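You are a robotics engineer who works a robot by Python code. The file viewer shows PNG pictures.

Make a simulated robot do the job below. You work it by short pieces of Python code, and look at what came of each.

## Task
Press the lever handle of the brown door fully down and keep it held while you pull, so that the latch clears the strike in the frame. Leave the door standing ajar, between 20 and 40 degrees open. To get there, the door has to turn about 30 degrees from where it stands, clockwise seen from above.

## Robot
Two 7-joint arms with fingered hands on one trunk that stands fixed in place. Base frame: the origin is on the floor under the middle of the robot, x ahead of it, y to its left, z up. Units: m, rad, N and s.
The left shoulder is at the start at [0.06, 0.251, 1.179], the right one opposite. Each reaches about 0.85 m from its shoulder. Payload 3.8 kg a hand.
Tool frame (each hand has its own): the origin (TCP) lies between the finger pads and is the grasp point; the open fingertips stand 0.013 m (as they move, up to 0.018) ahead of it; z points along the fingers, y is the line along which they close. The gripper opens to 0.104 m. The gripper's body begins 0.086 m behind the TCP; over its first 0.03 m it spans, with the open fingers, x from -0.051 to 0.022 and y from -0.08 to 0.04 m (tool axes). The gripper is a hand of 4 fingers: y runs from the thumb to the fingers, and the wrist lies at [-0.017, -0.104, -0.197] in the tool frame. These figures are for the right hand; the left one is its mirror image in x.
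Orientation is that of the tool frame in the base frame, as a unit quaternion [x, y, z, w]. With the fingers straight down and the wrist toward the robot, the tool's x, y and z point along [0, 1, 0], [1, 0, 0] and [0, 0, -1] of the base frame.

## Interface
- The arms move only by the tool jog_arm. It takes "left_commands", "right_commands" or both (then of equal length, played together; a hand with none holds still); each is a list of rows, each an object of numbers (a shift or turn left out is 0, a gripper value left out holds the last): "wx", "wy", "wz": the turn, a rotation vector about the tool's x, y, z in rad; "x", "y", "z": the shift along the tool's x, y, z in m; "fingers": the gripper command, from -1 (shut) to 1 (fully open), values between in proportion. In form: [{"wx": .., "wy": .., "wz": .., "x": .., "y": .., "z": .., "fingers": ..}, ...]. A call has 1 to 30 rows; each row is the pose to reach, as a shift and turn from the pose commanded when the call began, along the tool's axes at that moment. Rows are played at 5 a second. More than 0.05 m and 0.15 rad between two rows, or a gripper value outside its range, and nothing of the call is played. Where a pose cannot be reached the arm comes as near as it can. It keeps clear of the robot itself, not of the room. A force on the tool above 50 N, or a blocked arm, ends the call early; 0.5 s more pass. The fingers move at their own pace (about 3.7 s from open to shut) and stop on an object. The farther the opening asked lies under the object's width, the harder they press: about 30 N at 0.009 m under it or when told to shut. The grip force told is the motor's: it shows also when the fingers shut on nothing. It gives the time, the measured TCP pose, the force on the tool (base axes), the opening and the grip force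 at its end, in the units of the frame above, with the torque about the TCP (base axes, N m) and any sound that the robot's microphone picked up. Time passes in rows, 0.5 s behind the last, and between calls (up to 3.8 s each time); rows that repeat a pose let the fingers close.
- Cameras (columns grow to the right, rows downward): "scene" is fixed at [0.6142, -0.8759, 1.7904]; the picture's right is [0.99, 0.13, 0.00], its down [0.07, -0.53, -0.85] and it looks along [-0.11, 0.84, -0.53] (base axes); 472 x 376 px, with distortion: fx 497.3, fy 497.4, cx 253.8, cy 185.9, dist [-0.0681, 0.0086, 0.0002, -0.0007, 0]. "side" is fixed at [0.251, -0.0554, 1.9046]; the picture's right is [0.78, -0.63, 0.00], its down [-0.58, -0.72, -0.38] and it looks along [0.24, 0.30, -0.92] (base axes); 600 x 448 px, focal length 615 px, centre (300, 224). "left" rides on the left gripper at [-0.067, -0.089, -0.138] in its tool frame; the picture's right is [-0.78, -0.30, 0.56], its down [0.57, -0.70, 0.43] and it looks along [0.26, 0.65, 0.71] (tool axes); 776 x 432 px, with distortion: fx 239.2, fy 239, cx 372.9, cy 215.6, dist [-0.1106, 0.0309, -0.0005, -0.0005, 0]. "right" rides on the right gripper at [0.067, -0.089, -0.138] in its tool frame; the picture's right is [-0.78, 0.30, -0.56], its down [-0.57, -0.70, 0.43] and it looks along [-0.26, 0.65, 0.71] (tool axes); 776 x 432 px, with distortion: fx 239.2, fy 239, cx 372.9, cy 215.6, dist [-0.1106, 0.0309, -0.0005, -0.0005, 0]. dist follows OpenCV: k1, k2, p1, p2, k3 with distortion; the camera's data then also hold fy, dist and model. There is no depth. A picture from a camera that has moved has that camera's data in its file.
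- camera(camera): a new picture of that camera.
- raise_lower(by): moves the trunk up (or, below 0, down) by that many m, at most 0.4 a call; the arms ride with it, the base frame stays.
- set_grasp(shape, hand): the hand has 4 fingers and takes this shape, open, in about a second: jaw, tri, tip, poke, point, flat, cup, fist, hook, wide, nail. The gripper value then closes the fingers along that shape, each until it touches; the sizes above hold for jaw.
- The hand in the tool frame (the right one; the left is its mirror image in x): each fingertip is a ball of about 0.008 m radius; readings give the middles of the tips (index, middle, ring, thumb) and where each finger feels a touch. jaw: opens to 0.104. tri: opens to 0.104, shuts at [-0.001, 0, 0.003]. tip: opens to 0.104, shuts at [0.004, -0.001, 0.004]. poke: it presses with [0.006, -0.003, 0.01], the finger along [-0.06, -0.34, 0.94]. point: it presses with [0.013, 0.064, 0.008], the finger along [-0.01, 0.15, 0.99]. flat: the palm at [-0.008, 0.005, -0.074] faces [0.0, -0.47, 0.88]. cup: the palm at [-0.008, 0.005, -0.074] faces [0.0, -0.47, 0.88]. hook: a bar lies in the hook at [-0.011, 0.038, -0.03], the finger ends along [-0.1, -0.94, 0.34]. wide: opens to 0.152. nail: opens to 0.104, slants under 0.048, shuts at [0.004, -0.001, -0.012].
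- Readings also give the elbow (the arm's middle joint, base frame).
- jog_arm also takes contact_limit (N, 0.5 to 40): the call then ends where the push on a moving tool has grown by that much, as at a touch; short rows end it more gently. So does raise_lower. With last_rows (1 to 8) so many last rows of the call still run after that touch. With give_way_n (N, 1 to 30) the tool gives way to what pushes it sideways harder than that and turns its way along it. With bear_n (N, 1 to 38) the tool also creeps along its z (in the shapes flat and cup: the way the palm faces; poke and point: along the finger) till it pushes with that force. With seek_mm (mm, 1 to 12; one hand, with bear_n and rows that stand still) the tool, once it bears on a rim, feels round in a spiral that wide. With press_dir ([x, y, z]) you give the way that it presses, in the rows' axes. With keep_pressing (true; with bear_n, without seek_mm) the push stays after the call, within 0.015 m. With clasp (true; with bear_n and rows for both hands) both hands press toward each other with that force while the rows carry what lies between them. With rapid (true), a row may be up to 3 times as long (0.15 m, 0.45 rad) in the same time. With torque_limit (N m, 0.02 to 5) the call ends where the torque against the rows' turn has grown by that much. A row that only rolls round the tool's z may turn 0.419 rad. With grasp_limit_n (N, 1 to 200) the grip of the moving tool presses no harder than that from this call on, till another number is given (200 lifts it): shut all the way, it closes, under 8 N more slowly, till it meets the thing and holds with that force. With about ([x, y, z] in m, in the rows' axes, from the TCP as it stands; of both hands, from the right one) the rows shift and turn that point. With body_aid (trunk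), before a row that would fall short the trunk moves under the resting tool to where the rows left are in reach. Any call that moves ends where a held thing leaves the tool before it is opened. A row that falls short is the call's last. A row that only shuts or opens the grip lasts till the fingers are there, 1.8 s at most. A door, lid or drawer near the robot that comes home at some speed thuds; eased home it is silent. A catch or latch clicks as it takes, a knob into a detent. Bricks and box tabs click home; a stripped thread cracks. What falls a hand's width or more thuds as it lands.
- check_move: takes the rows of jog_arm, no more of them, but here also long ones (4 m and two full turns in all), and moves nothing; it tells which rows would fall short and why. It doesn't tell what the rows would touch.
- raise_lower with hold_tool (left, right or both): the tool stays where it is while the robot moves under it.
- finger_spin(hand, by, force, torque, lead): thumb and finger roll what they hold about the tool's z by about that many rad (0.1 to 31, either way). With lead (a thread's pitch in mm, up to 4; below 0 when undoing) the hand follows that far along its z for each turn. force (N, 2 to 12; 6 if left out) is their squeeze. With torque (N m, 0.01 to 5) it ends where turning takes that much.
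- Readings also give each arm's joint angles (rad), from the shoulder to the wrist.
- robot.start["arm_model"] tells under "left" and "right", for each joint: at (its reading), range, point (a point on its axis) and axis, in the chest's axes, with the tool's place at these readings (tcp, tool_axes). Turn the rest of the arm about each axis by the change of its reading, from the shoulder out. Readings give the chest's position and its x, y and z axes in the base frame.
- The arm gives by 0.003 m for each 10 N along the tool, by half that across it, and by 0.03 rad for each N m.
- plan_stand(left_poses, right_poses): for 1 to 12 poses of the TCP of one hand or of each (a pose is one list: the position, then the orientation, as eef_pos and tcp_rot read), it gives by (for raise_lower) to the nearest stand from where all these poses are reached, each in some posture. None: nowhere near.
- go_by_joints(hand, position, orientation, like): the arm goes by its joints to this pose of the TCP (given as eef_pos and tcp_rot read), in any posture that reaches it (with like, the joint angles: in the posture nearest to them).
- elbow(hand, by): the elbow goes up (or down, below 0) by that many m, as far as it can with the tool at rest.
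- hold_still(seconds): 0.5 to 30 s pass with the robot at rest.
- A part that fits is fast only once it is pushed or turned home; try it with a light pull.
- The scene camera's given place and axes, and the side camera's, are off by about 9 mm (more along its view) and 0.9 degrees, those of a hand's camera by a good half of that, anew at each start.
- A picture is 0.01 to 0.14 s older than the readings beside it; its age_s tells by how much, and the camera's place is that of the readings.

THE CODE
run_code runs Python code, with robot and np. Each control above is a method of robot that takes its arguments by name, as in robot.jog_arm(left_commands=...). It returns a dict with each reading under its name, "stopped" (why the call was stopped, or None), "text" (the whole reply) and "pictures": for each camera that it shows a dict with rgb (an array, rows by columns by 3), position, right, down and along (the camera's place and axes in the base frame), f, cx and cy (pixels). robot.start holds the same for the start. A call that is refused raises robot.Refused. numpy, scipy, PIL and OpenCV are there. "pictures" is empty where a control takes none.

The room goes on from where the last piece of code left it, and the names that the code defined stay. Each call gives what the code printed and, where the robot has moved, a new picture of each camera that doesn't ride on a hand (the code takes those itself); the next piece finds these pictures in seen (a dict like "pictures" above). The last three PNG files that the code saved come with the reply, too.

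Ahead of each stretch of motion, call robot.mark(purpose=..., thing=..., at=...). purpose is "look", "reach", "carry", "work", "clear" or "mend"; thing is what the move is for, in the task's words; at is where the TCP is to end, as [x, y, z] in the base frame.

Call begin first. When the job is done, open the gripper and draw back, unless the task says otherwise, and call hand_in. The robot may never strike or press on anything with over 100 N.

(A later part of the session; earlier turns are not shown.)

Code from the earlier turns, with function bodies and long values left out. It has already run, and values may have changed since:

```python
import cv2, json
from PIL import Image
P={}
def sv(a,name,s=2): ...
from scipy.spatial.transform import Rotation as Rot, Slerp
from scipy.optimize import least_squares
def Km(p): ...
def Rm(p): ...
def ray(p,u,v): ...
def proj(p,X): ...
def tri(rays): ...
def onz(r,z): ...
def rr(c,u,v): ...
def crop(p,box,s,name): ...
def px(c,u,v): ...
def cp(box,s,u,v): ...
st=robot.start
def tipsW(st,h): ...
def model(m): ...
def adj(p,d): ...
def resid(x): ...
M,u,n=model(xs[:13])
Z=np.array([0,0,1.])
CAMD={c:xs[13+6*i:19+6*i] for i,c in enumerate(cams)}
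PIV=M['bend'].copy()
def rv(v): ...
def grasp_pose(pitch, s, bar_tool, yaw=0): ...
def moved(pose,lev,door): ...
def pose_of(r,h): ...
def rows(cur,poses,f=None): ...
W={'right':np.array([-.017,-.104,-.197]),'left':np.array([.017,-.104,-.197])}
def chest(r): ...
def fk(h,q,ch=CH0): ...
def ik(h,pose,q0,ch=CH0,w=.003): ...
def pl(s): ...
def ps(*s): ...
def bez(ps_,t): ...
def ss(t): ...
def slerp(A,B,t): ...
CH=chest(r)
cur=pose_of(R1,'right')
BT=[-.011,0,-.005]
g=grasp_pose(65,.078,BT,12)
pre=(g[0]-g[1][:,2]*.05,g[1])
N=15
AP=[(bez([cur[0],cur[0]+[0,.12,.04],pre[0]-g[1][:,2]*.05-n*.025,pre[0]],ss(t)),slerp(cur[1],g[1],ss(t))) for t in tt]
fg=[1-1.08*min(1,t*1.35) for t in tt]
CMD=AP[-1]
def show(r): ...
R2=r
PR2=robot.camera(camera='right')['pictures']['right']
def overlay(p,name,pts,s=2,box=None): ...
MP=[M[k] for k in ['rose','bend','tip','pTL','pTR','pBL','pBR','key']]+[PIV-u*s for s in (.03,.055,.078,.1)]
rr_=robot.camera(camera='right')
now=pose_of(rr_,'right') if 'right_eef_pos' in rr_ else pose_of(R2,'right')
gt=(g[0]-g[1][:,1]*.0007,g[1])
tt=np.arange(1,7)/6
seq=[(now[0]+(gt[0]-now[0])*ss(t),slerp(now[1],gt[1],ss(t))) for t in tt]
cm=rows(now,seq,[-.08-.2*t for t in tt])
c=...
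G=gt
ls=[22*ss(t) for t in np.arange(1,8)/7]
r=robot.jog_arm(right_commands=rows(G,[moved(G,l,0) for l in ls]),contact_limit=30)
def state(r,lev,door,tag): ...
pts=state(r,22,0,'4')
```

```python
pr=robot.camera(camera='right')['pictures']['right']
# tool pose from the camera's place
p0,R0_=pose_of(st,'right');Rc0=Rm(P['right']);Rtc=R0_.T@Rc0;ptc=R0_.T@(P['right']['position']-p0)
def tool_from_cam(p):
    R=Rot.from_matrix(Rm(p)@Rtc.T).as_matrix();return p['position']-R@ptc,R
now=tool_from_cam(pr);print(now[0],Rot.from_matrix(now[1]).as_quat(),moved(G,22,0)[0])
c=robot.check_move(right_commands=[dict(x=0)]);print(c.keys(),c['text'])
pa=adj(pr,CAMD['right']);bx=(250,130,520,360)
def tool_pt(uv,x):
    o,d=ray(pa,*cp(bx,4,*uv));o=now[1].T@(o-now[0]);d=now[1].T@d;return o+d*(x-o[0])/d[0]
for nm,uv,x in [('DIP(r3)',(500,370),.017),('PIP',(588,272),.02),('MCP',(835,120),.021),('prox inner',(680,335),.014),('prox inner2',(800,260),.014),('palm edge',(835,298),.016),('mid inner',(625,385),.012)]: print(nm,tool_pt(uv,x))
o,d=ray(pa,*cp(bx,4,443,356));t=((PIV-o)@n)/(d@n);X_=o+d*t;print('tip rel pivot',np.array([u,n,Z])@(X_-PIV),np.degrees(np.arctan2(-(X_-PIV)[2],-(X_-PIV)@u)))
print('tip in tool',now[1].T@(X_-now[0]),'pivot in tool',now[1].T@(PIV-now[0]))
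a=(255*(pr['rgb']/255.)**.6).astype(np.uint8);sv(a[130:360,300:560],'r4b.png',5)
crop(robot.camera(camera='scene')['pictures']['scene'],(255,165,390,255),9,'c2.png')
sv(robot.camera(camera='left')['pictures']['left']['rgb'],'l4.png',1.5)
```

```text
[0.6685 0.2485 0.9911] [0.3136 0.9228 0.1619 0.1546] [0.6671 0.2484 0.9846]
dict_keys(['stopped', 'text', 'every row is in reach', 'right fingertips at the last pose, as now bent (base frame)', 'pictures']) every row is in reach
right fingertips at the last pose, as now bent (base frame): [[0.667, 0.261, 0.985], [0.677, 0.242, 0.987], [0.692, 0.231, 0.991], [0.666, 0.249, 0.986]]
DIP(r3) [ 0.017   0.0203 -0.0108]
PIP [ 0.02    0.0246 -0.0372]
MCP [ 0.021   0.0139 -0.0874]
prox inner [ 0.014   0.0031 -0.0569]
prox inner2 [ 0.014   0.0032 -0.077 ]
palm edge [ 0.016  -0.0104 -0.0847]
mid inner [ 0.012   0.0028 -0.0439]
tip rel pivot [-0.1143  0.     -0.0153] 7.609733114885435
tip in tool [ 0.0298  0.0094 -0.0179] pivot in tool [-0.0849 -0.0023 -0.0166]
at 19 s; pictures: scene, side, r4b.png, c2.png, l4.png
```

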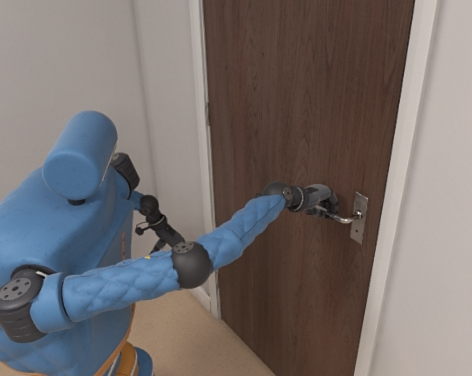

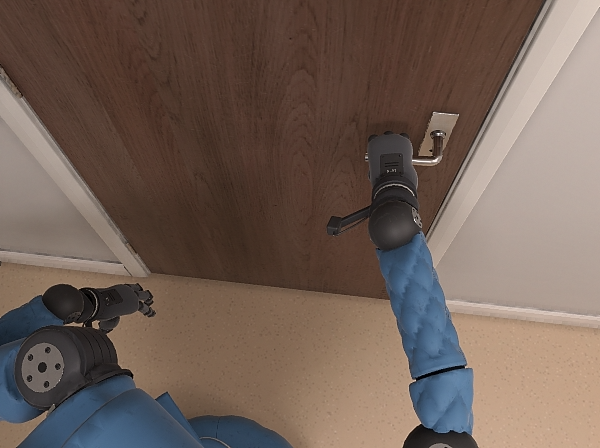

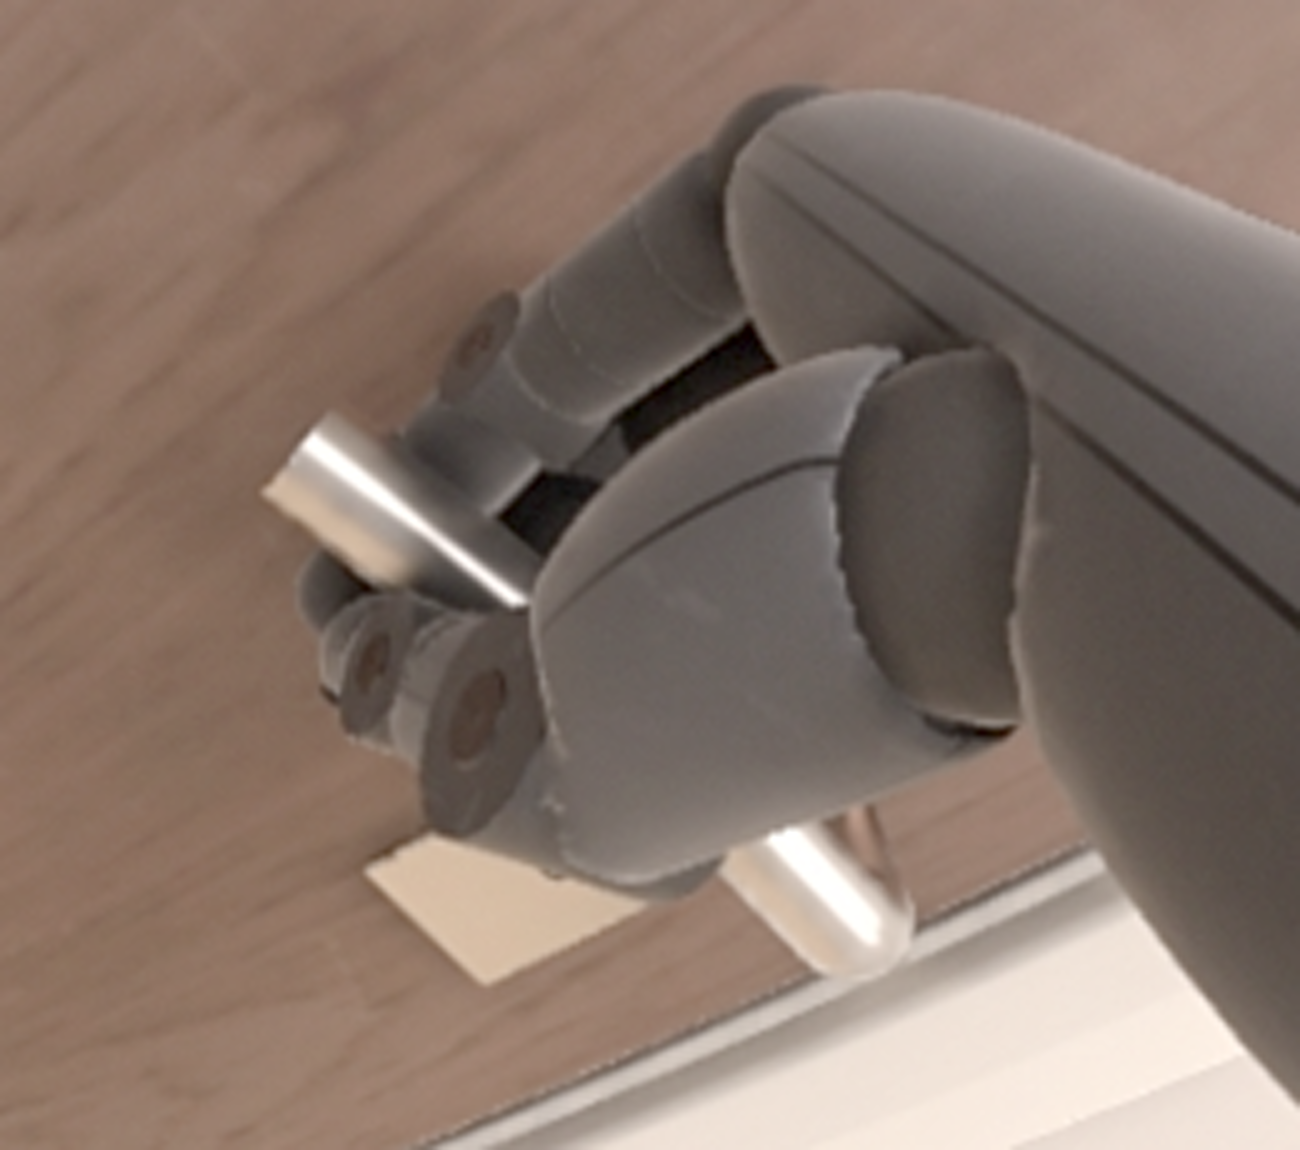

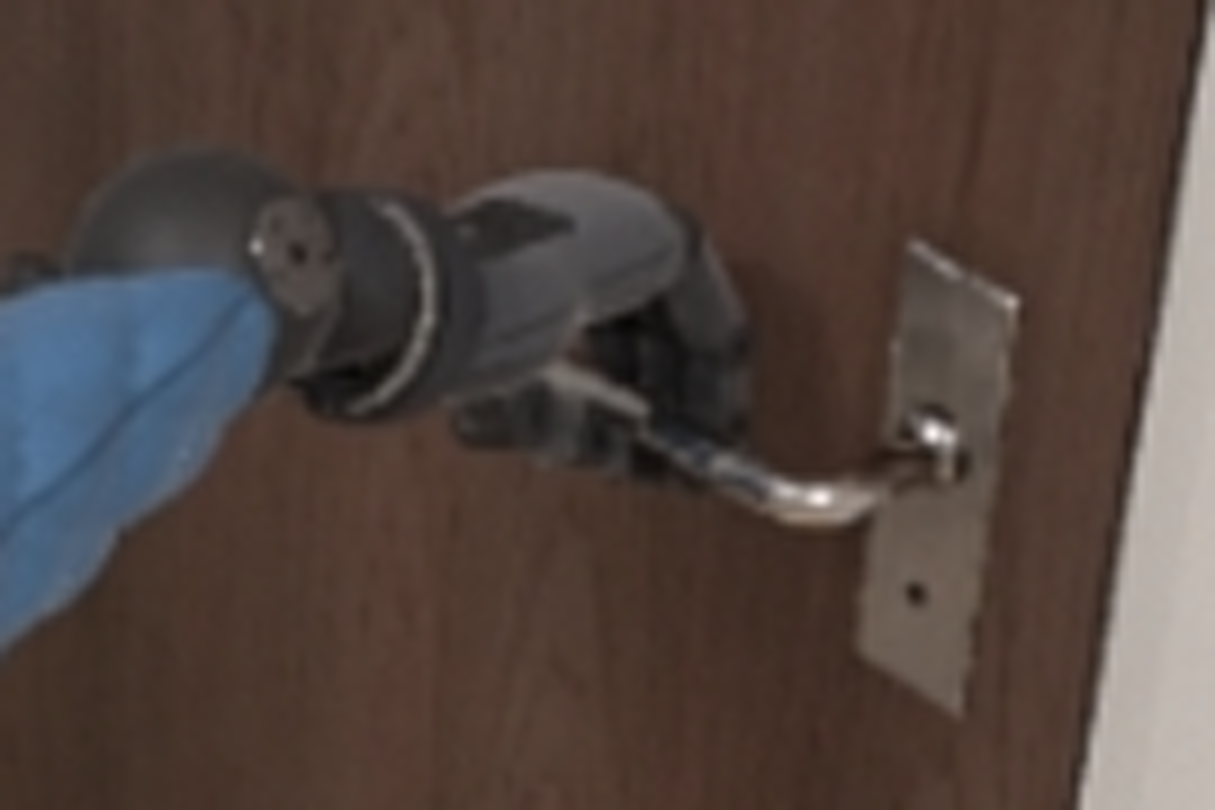

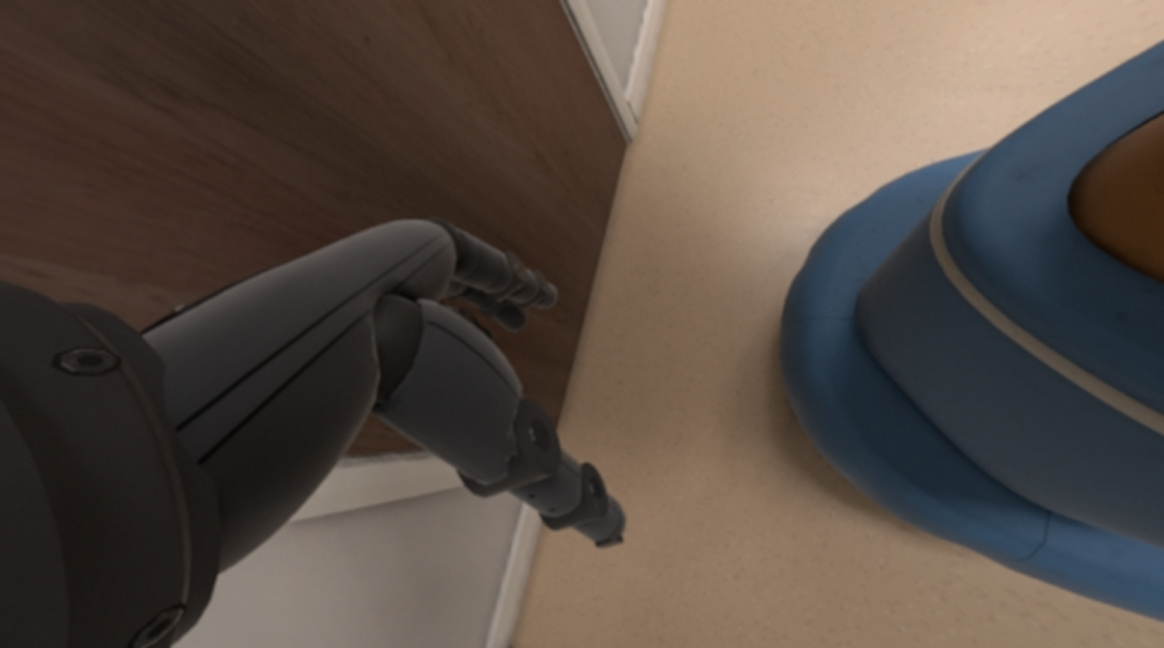

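```python
r=robot.hold_still(seconds=0.5);show(r);R5=r
pts=state(r,7.6,0,'5')
```

```text
t 19.1 stopped None
right_eef_pos: [0.6686, 0.2493, 0.992]
right_tcp_rot: [0.313, 0.923, 0.162, 0.155]
right_contact_force: [4.9, 3.9, 1.3]
right_mean force: [4.64, 4.02, 0.64]
right_moment: [0.04, 0.11, -0.18]
right_finger_gap: 0.0022
right_grasp_force: 30.2
right_shape: jaw
right_fingertips: [[0.0078, 0.0091, 0.0028], [-0.011, 0.0016, 0.001], [-0.0296, 0.0022, 0.0009], [0.0007, 0.0, -0.0012]]
right_touch: [[0.0098, 0.0152, -0.0149], -, -, [0.0013, 0.0017, -0.0068]]
right_joint angles: [1.927, -0.264, -1.656, 0.867, -1.93, 0.606, -2.704]
right_elbow: [0.3896, -0.1403, 1.1238]
chest position: [0.0749, 0.0022, 1.0812]
pos err (u,n,z) [ 0.0069  0.0017 -0.0142] rot err [-0.1696 -0.1752  0.0012]
force: along lever, into door, lever-up [-0.8841  6.2212  1.1936]  tool [-1.4959  6.0308  1.5171]
at 19 s; pictures: scene, side, r5.png
```

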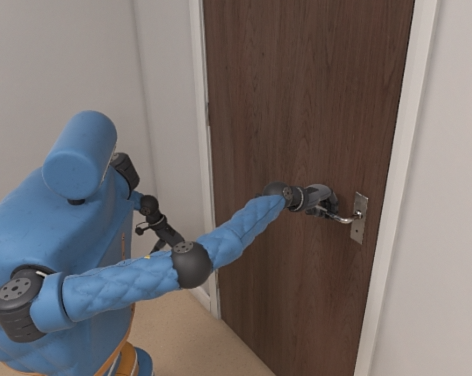

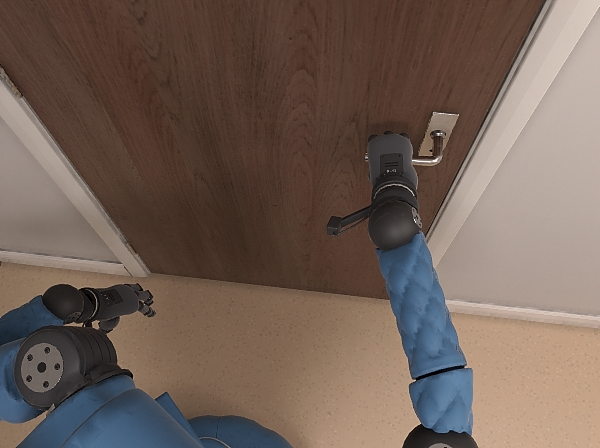

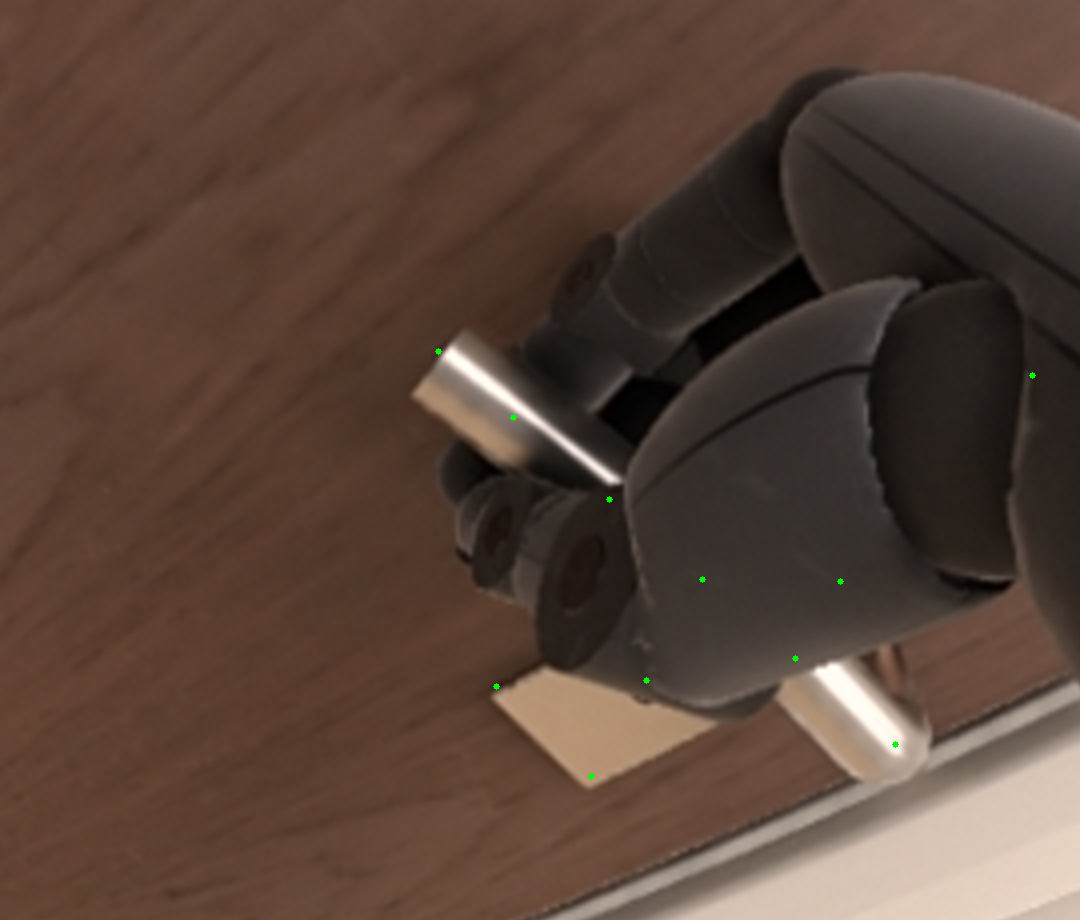

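```python
now=pose_of(R5,'right')
G1=moved(now,-7.6,0)   # present hold, referred to the lever at rest
print('bar in tool at s=.074',G1[1].T@(PIV-u*.074-G1[0]))
G2=(PIV-u*.070-G1[1]@np.array([-.011,.0045,-.063]),G1[1])
def blend(A,B,t): return A[0]+(B[0]-A[0])*t,slerp(A[1],B[1],t)
seat=[moved(blend(G1,G2,t),7.6+5*t*t,0) for t in np.arange(1,10)/9]
LS=list(np.arange(14.5,53,2.))
press=[moved(G2,l,0) for l in LS]
cm=rows(now,seat+press);print(len(cm))
print(robot.check_move(right_commands=cm)['text'])
for lv in (30,38,45):
    seq=[seat[3],seat[-1],moved(G2,25,0),moved(G2,lv,0)]+[moved(G2,lv,d) for d in (5,10,15,20,24,26,27,28,29,30)]
    print(lv,robot.check_move(right_commands=rows(now,seq))['text'].split('\n')[0])
q=np.array(R5['right_joint angles'])
for s in seq:
    q,e=ik('right',s,q,CH);pts=fk('right',q,CH)[2];print(q.round(2),round(e,4),pts[3].round(2),pts[5].round(3))
```

```text
bar in tool at s=.074 [-0.0116  0.0042 -0.0168]
29
every row is in reach
right fingertips at the last pose, as now bent (base frame): [[0.74, 0.215, 0.908], [0.744, 0.201, 0.923], [0.754, 0.196, 0.939], [0.737, 0.205, 0.914]]
30 right hand would fall short: row 12, 13, 14 (row 12: the arm would meet the robot's body; short by 0.003 m and 0.0 rad; the last pose is in reach with the trunk moved by -0.1 m; with body_aid the robot looks for a place from which the rows are in reach)
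38 right hand would fall short: row 12, 13, 14 (row 12: the arm would meet the robot's body; short by 0.007 m and 0.017 rad; the last pose is in reach with the trunk moved by 0.2 m; with body_aid the robot looks for a place from which the rows are in reach)
45 right hand would fall short: row 12, 13, 14 (row 12: the arm would meet the robot's body; short by 0.012 m and 0.017 rad; the last pose is in reach with the trunk moved by 0.2 m; with body_aid the robot looks for a place from which the rows are in reach)
[ 1.87 -0.32 -1.66  0.73 -1.89  0.57 -2.82] 0.0 [ 0.39 -0.12  1.11] [0.558 0.124 1.111]
[ 1.82 -0.39 -1.68  0.6  -1.89  0.53 -2.92] 0.0 [ 0.38 -0.1   1.09] [0.567 0.131 1.084]
[ 1.77 -0.39 -1.64  0.63 -2.2   0.58 -2.9 ] 0.0009 [ 0.38 -0.1   1.08] [0.558 0.138 1.067]
[ 1.69 -0.39 -1.59  0.66 -2.62  0.66 -2.93] 0.0031 [ 0.38 -0.1   1.05] [0.549 0.144 1.036]
[ 1.69 -0.19 -1.6   1.14 -2.77  1.   -2.7 ] 0.0001 [ 0.4  -0.16  1.05] [0.498 0.123 1.036]
[ 1.68 -0.09 -1.61  1.46 -2.83  1.28 -2.58] 0.0 [ 0.41 -0.19  1.05] [0.444 0.103 1.036]
[ 1.68 -0.04 -1.61  1.71 -2.85  1.54 -2.48] 0.0 [ 0.41 -0.21  1.05] [0.388 0.089 1.036]
[ 1.66 -0.04 -1.62  1.9  -2.85  1.81 -2.39] 0.0 [ 0.41 -0.21  1.04] [0.331 0.079 1.036]
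[ 1.71 -0.08 -1.67  2.02 -2.77  2.   -2.24] 0.0 [ 0.41 -0.2   1.06] [0.285 0.075 1.036]
[ 1.91 -0.14 -1.78  2.07 -2.54  2.   -1.97] 0.0001 [ 0.4  -0.18  1.12] [0.262 0.074 1.036]
[ 1.98 -0.17 -1.81  2.09 -2.44  2.   -1.87] 0.0 [ 0.4  -0.17  1.14] [0.251 0.074 1.036]
[ 2.04 -0.21 -1.83  2.11 -2.36  2.   -1.78] 0.0 [ 0.39 -0.16  1.15] [0.239 0.074 1.036]
[ 2.09 -0.24 -1.85  2.12 -2.28  2.   -1.7 ] 0.0 [ 0.38 -0.15  1.17] [0.228 0.074 1.036]
[ 2.14 -0.28 -1.85  2.14 -2.21  2.   -1.63] 0.0 [ 0.38 -0.13  1.18] [0.216 0.074 1.036]
at 19 s; pictures: scene, side
```

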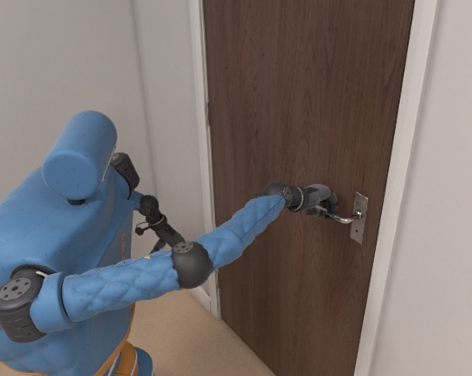

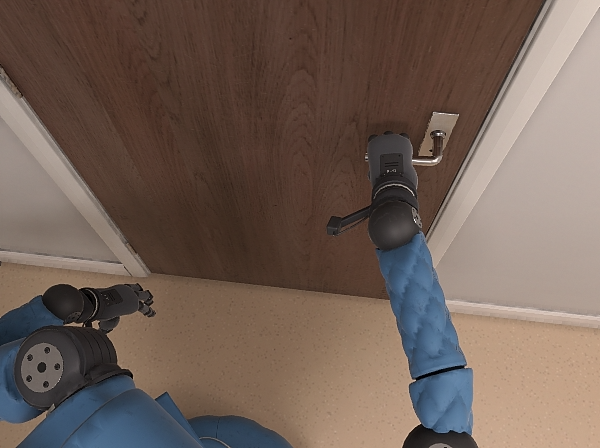

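```python
robot.mark(purpose='work',thing='lever handle of the brown door',at=[float(v) for v in moved(G2,38,0)[0]])
r=robot.jog_arm(right_commands=cm,contact_limit=14);show(r);R6=r
def hand_lev(r,door=0):
    nw=moved(pose_of(r,'right'),0,-door);return -np.degrees(Rot.from_matrix(nw[1]@G[1].T).as_rotvec()@n)
G=G2;lv=hand_lev(r);print('hand roll as lever angle',lv)
pts=state(r,lv,0,'6')
overlay(adj(robot.camera(camera='side')['pictures']['side'],CAMD['side']),'s6.png',pts,6,(330,90,490,230))
overlay(adj(robot.camera(camera='scene')['pictures']['scene'],CAMD['scene']),'c6.png',pts,8,(265,170,400,275))
```

```text
t 20.4 stopped stopped in row 4 (right hand): the held thing left the tool; the commanded pose is now the measured one
right_eef_pos: [0.6766, 0.2495, 0.9696]
right_tcp_rot: [0.309, 0.925, 0.153, 0.162]
right_contact_force: [1.0, 1.5, 1.6]
right_moment: [-0.02, 0.07, -0.07]
right_finger_gap: 0.0001
right_grasp_force: 29.7
right_shape: jaw
right_fingertips: [[0.0071, 0.0085, 0.0031], [-0.0108, 0.0013, 0.0016], [-0.0292, 0.0009, 0.0012], [-0.0003, 0.0026, -0.0016]]
right_touch: [[0.0115, 0.0193, -0.0407], -, -, -]
right_joint angles: [1.883, -0.297, -1.674, 0.796, -1.923, 0.576, -2.761]
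right_elbow: [0.3886, -0.1295, 1.1115]
right joints allow a turn about the tool's z of: [0.524, 0.0]
chest position: [0.0746, 0.0015, 1.0807]
stopped in row 4 (right hand): the held thing left the tool; the commanded pose is now the measured one
hand roll as lever angle 8.848050930901868
pos err (u,n,z) [-0.0067 -0.0133  0.0202] rot err [-0.0075  0.0075  0.0035]
force: along lever, into door, lever-up [0.1001 1.7684 1.6348]  tool [-0.1536  2.2779 -0.7731]
at 20 s; pictures: scene, side, r6.png, s6.png, c6.png
```

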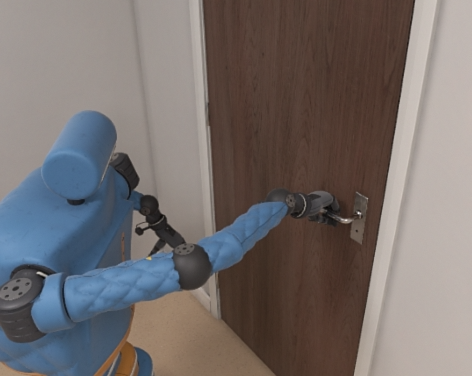

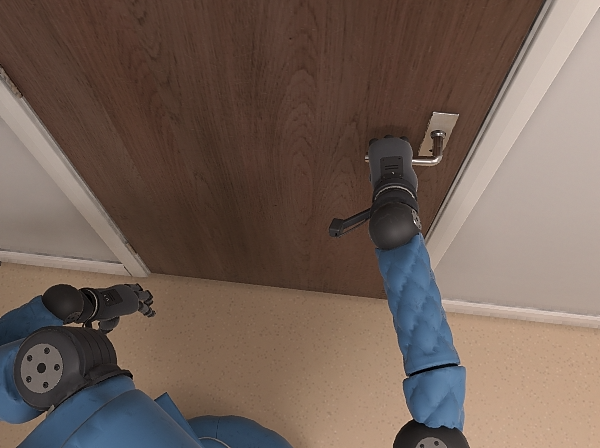

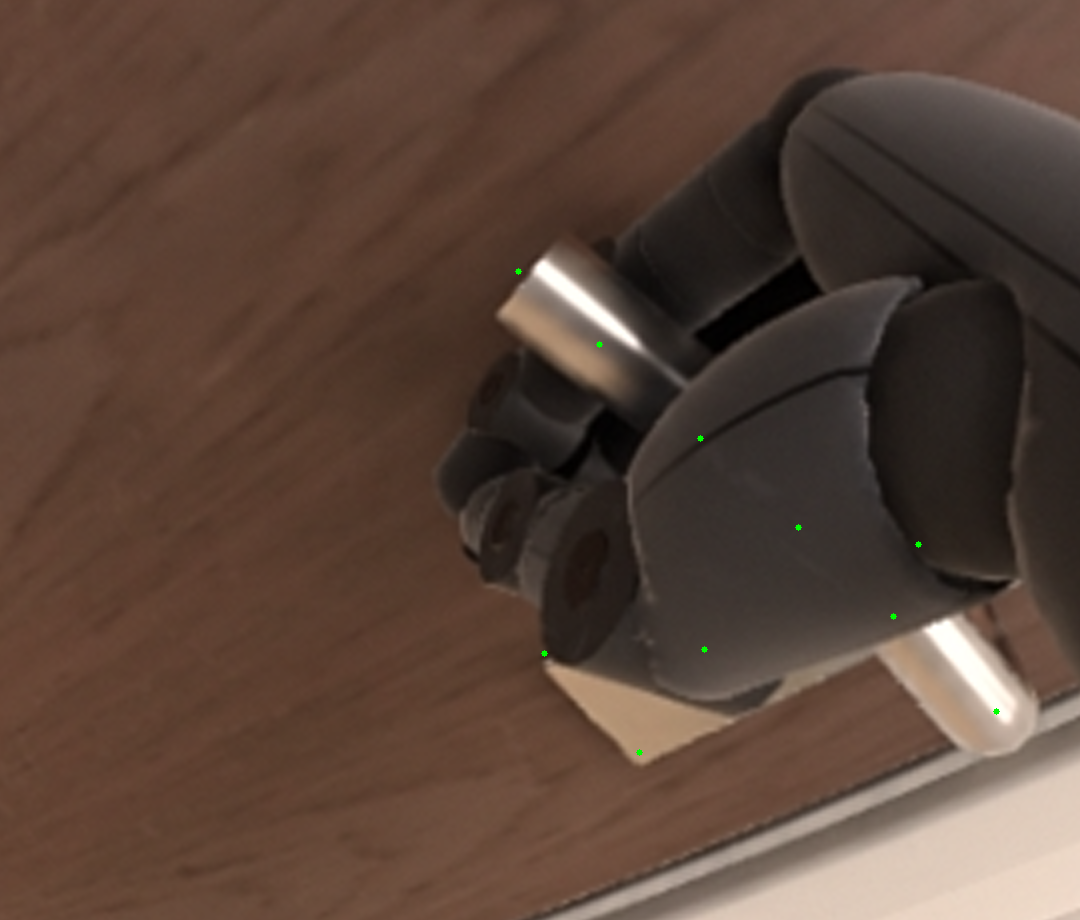

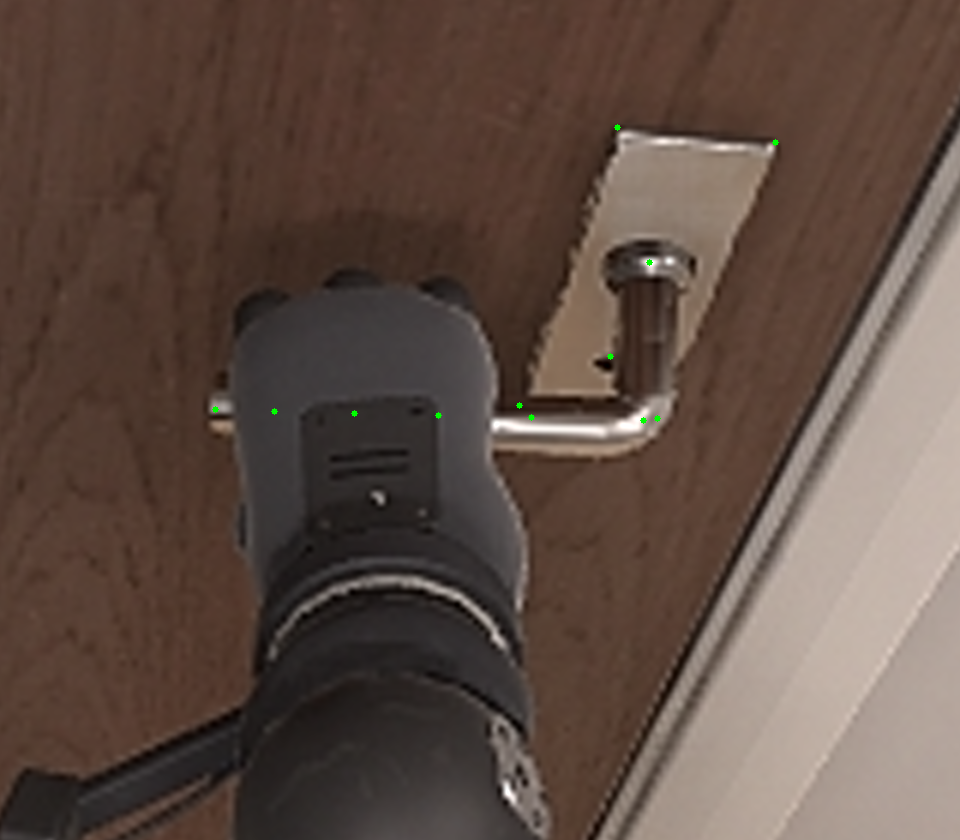

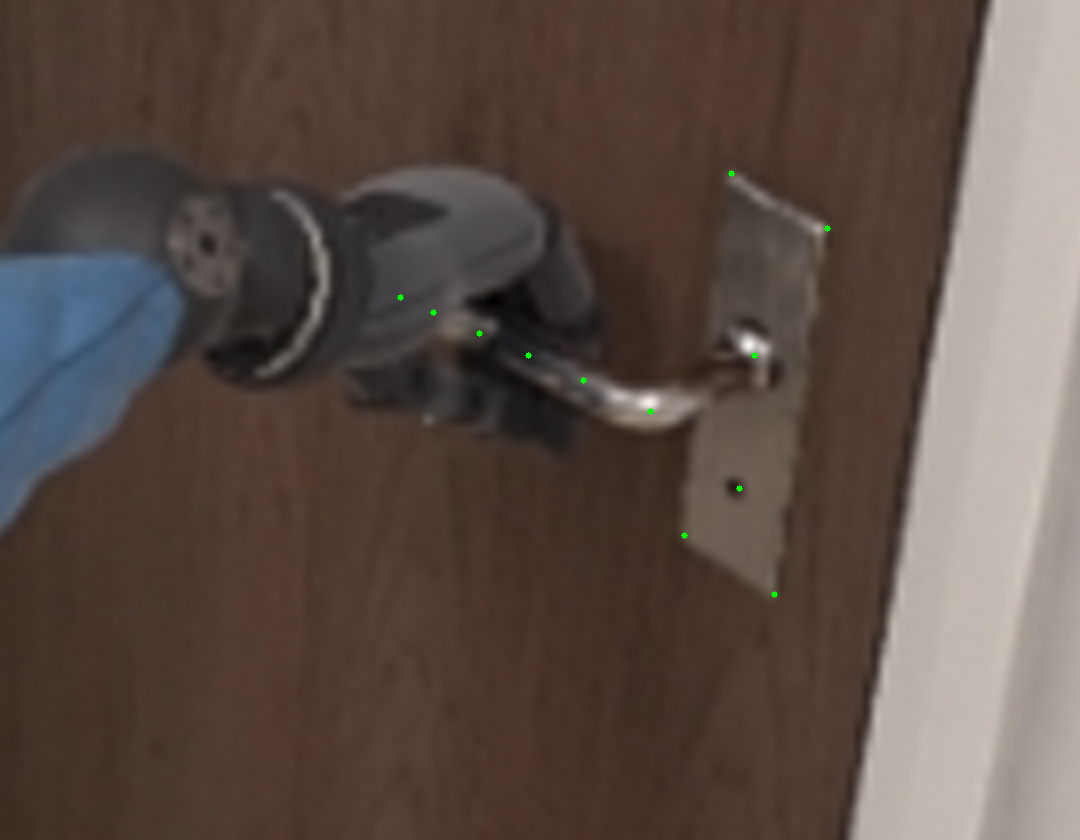

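```python
now=pose_of(R6,'right');G1=moved(now,-lv,0)
print('bar in tool',G1[1].T@(PIV-u*.070-G1[0]))
seat=[moved(blend(G1,G2,t),lv+5*t**1.5,0) for t in np.arange(1,7)/6]
LS=list(np.arange(lv+7,55,2.))
cm=rows(now,seat+[moved(G2,l,0) for l in LS]);print(len(cm))
c=robot.check_move(right_commands=cm);print(c['text'])
r=robot.jog_arm(right_commands=cm,contact_limit=14);show(r);R7=r
lv=hand_lev(r);print('hand roll as lever angle',lv)
pts=state(r,lv,0,'7')
overlay(adj(robot.camera(camera='side')['pictures']['side'],CAMD['side']),'s7.png',pts,6,(330,90,490,230))
overlay(adj(robot.camera(camera='scene')['pictures']['scene'],CAMD['scene']),'c7.png',pts,8,(265,170,400,275))
```

```text
bar in tool [-0.0144  0.007  -0.0385]
26
every row is in reach
right fingertips at the last pose, as now bent (base frame): [[0.743, 0.214, 0.912], [0.748, 0.202, 0.926], [0.755, 0.196, 0.942], [0.741, 0.207, 0.918]]
t 26.1 stopped stopped in row 26 (right hand): the force on the tool changed by as much as was asked; the commanded pose now lies on the row's line, as far along as the tool got
right_eef_pos: [0.7292, 0.2162, 0.9262]
right_tcp_rot: [0.215, 0.866, 0.003, 0.452]
right_contact_force: [-2.0, 1.3, 3.1]
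right_moment: [0.05, 0.13, -0.08]
right_finger_gap: 0.0001
right_grasp_force: 2.9
right_shape: jaw
right_fingertips: [[0.0068, 0.0034, 0.004], [-0.0106, 0.0026, 0.0037], [-0.03, 0.0037, 0.0012], [-0.0006, -0.0066, 0.0031]]
right_joint angles: [1.744, -0.408, -1.747, 0.668, -2.583, 0.66, -2.838]
right_elbow: [0.3769, -0.0937, 1.0662]
right joints allow a turn about the tool's z of: [0.175, 0.0]
chest position: [0.0739, 0.0022, 1.0821]
stopped in row 26 (right hand): the force on the tool changed by as much as was asked; the commanded pose now lies on the row's line, as far along as the tool got
hand roll as lever angle 48.541447285024134
pos err (u,n,z) [-0.0075  0.0003  0.0048] rot err [ 0.0024 -0.0024  0.001 ]
force: along lever, into door, lever-up [-0.7777 -0.4907  3.8019]  tool [-0.9359  1.0592 -3.6472]
at 26 s; pictures: scene, side, r7.png, s7.png, c7.png
```

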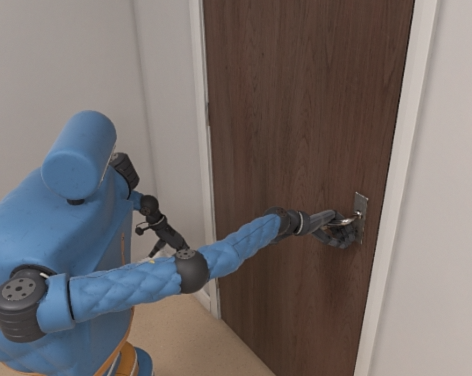

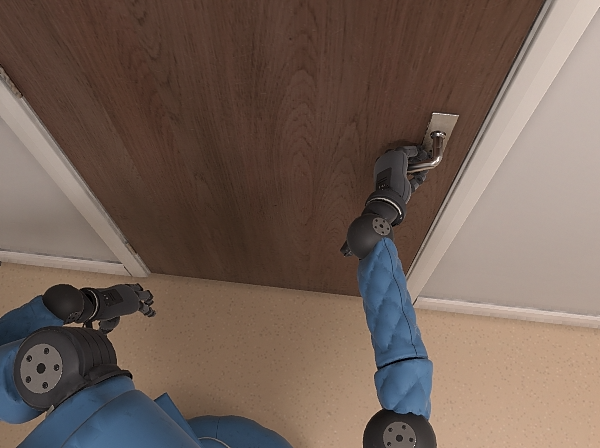

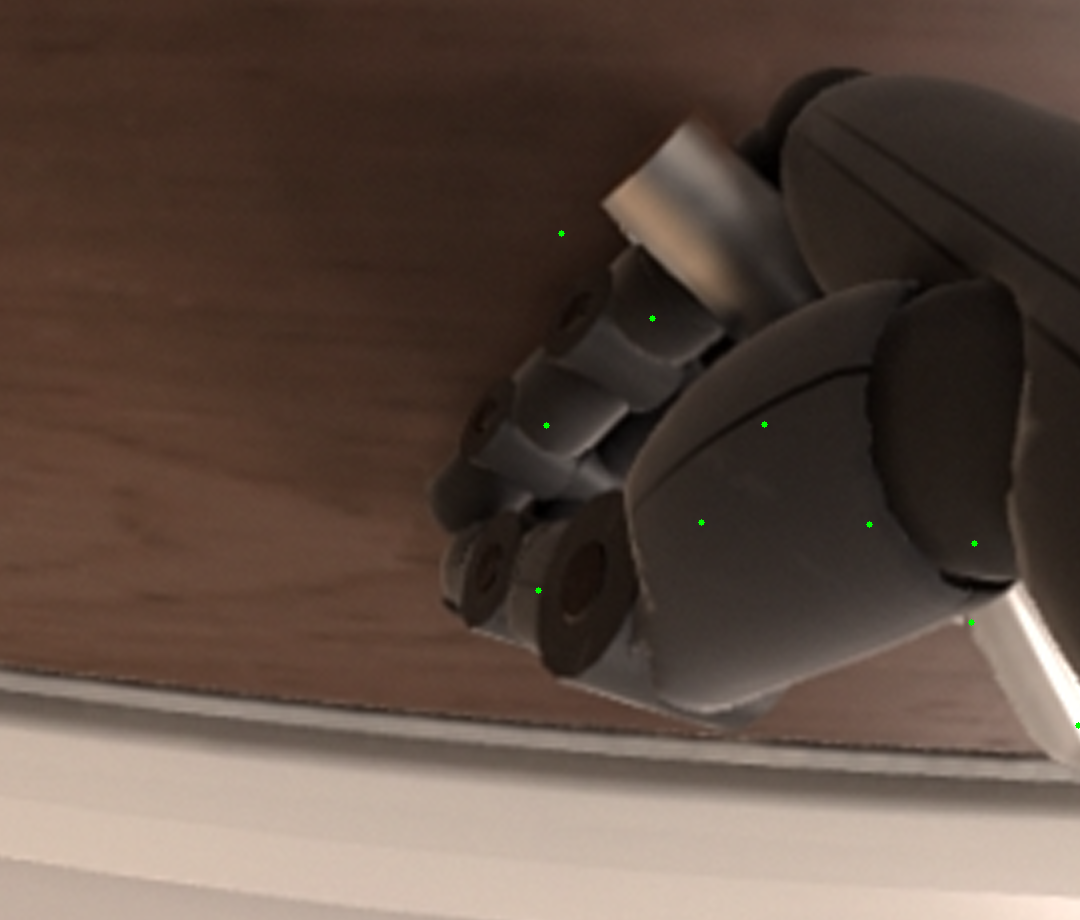

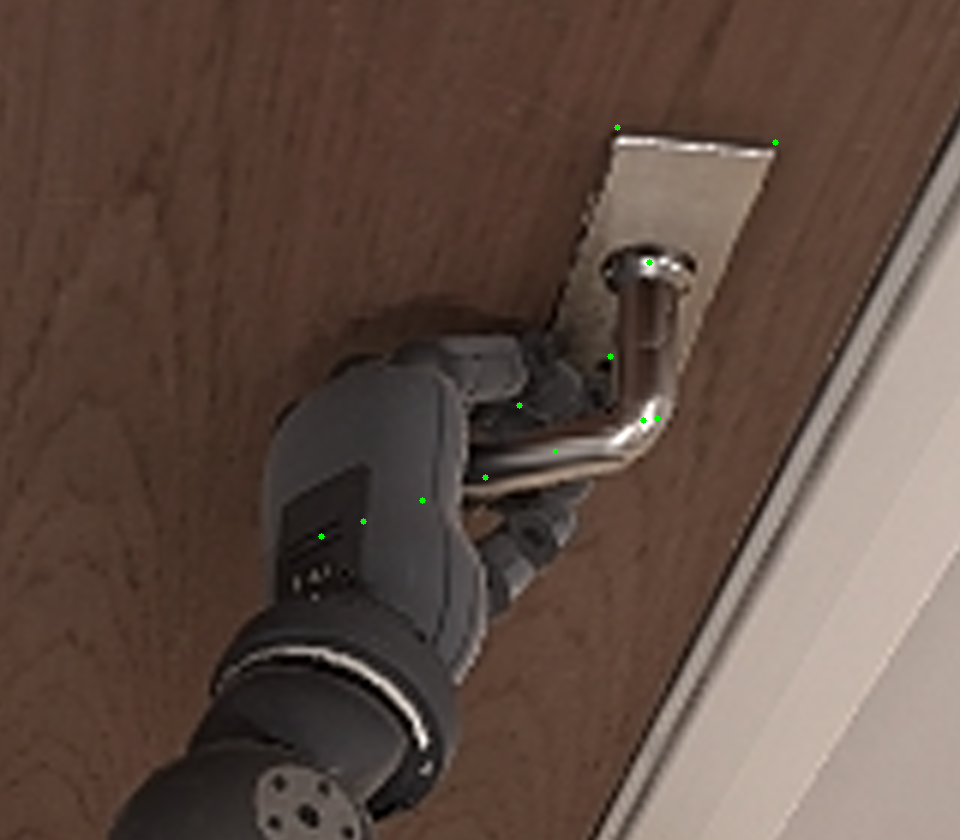

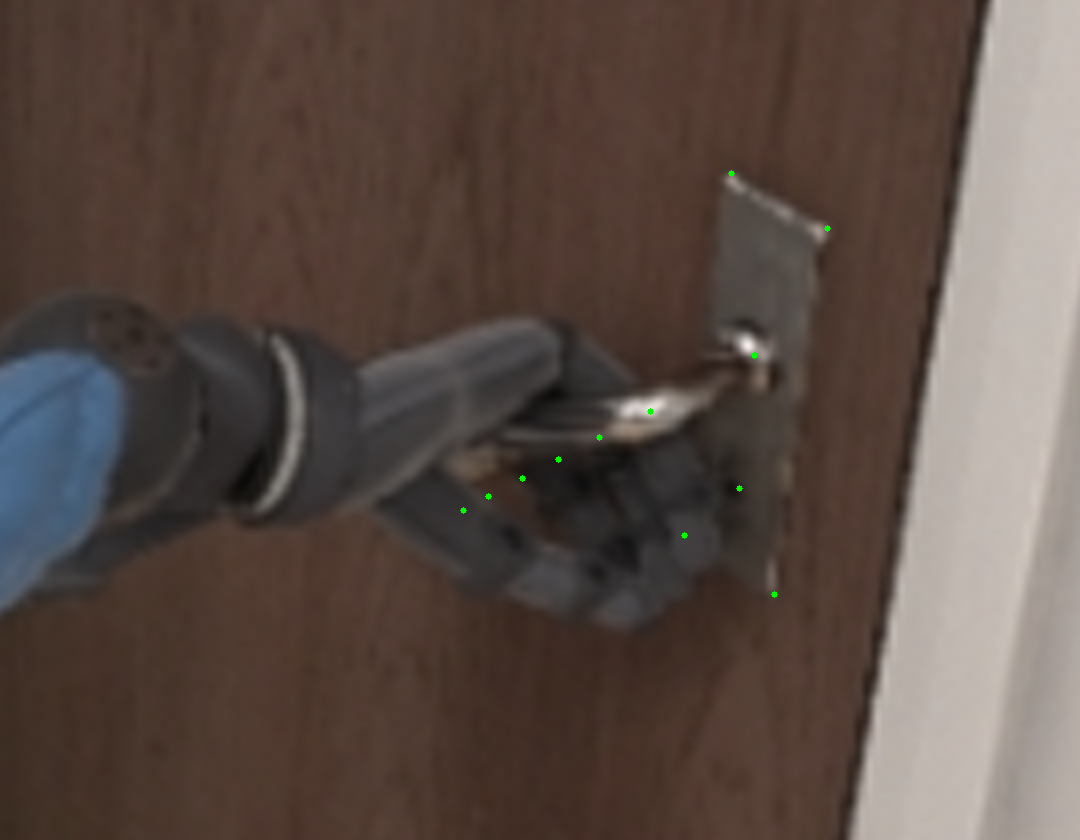

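```python
now=pose_of(R7,'right')
pa=adj(robot.camera(camera='right')['pictures']['right'],CAMD['right'])
o,d=ray(pa,*cp(bx,4,655,158))
f=lambda x: np.cross(moved((M['tip'],np.eye(3)),x[0],x[1])[0]-o,d)
s_=least_squares(f,[40,0]);print(s_.x,s_.fun)
s_=least_squares(lambda x:f([x[0],.15]),[40]);print(s_.x,s_.fun);LEV=s_.x[0]
I=np.eye(3)
for s in (0,.04,.07,.1,.1164): print(s,now[1].T@(moved((PIV-u*s,I),LEV,.15)[0]-now[0]))
c=robot.check_move(right_commands=[dict(x=0)]);T=np.array(c['right fingertips at the last pose, as now bent (base frame)'])
print('cmd - measured at tips',(T-tipsW(R7,'right')))
def pitched(pose,lev,dp,yw=0):
    # turn the hand about the bar's own axis (steeper), and about the lever's up direction
    A=rv(-n*np.radians(lev));ax=A@(-u);c_=PIV+ax*.09-n*.002
    B=rv(A@Z*np.radians(yw))@rv(ax*np.radians(dp));return c_+B@(pose[0]-c_),B@pose[1]
H=moved(now,2.,0)
for dp,yw in [(0,0),(8,0),(15,0),(8,6),(15,6)]:
    ds=(2,5,10,15,20,24,26,27,28,29,30)
    seq=[H]+[moved(pitched(H,LEV,dp*ss(min(1,d/28)),yw*ss(min(1,d/28))),0,d) for d in ds]
    print(dp,yw,(seq[-1][0]+seq[-1][1]@W['right']).round(3),robot.check_move(right_commands=rows(now,seq))['text'].split('\n')[0])
```

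```text
[41.121   0.2851] [ 0.  0. -0.]
[41.1472] [ 0.0001 -0.0001 -0.0002]
0 [-0.0813 -0.0081 -0.0551]
0.04 [-0.0421 -0.0019 -0.0603]
0.07 [-0.0127  0.0028 -0.0641]
0.1 [ 0.0166  0.0075 -0.068 ]
0.1164 [ 0.0327  0.01   -0.0701]
cmd - measured at tips [[ 0.0028 -0.0001 -0.0042]
 [ 0.0026 -0.0009 -0.0038]
 [ 0.0025 -0.0001 -0.0037]
 [ 0.0015 -0.0014 -0.0025]]
0 0 [0.214 0.083 1.032] right hand would fall short: row 10, 11, 12 (row 10: the arm would meet the robot's body; short by 0.008 m and 0.017 rad; the last pose is in reach with the trunk moved by 0.15 m; with body_aid the robot looks for a place from which the rows are in reach)
8 0 [0.222 0.099 1.047] right hand would fall short: row 12 (row 12: the arm would meet the robot's body; short by 0.013 m and 0.017 rad; the last pose is in reach with the trunk moved by -0.1 m; with body_aid the robot looks for a place from which the rows are in reach)
15 0 [0.231 0.113 1.059] every row is in reach
8 6 [0.227 0.089 1.057] right hand would fall short: row 12 (row 12: the arm would meet the robot's body; short by 0.008 m and 0.017 rad; the last pose is in reach with the trunk moved by 0.1 m; with body_aid the robot looks for a place from which the rows are in reach)
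15 6 [0.237 0.104 1.068] every row is in reach
at 26 s; pictures: scene, side
```

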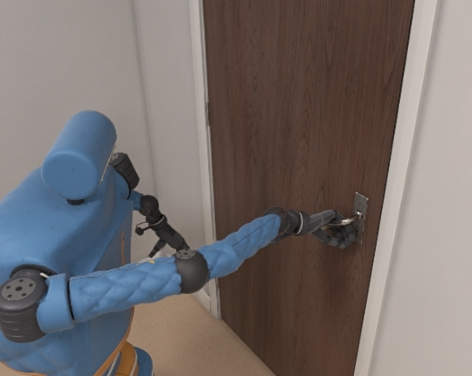

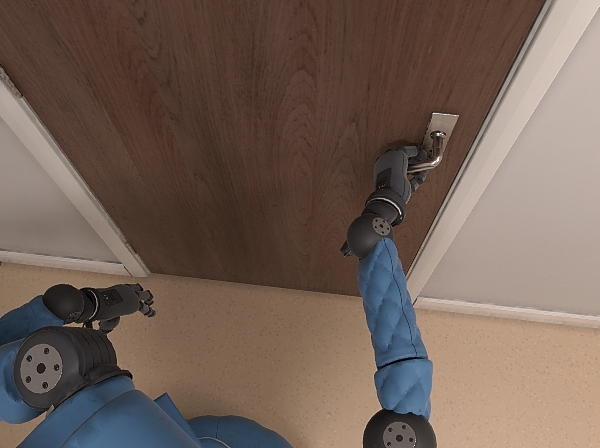

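```python
H=moved(now,1.6,0)
ds=[0.1,0.35,0.7,1.1,1.5,1.9,2.3,2.7,3.1,3.5,3.8,4.0]
seq=[moved(now,.9,0),H,H]+[moved(H,0,d) for d in ds]
print(robot.check_move(right_commands=rows(now,seq))['text'].split('\n')[0])
robot.mark(purpose='work',thing='brown door, by its lever handle',at=[float(v) for v in moved(pitched(H,LEV,15,3),0,30)[0]])
r=robot.jog_arm(right_commands=rows(now,seq),contact_limit=28);show(r);R8=r
def lever_state(r,tag,d0):
    nw=pose_of(r,'right');F=np.array(r['right_contact_force']);B=rv(-Z*np.radians(d0))@rv(-n*np.radians(LEV))
    print('force: along lever, into door, lever-up',np.array([-u,n,Z])@B.T@F)
    pts=[moved((M[k],I),0,d0)[0] for k in ['rose','pTL','pTR','pBL','pBR','key']]+[moved((PIV-u*s,I),LEV,d0)[0] for s in (0,.03,.055,.078,.1,.1164)]
    overlay(adj(robot.camera(camera='right')['pictures']['right'],CAMD['right']),'r'+tag+'.png',pts,4,bx)
    return pts
pts=lever_state(r,'8',4.15);print(seq[-1][0])
overlay(adj(robot.camera(camera='side')['pictures']['side'],CAMD['side']),'s8.png',pts,5,(330,90,530,260))
overlay(adj(robot.camera(camera='scene')['pictures']['scene'],CAMD['scene']),'c8.png',pts,8,(265,170,400,275))
```

```text
every row is in reach
t 29.6 stopped None
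right_eef_pos: [0.6925, 0.1833, 0.928]
right_tcp_rot: [0.24, 0.855, -0.019, 0.459]
right_contact_force: [-3.1, 2.9, 5.3]
right_moment: [0.06, 0.21, -0.08]
right_finger_gap: 0.0001
right_grasp_force: 2.6
right_shape: jaw
right_fingertips: [[0.007, 0.0051, 0.0039], [-0.0106, 0.0026, 0.0037], [-0.03, 0.0037, 0.0012], [-0.0006, -0.0066, 0.0031]]
right_joint angles: [1.754, -0.237, -1.716, 1.08, -2.738, 0.949, -2.674]
right_elbow: [0.3976, -0.1452, 1.0723]
right joints allow a turn about the tool's z of: [0.524, -0.175]
chest position: [0.0734, 0.0022, 1.0826]
force: along lever, into door, lever-up [-0.3081 -0.4404  6.7691]
[0.6936 0.1819 0.9258]
at 30 s; pictures: scene, side, r8.png, s8.png, c8.png
```

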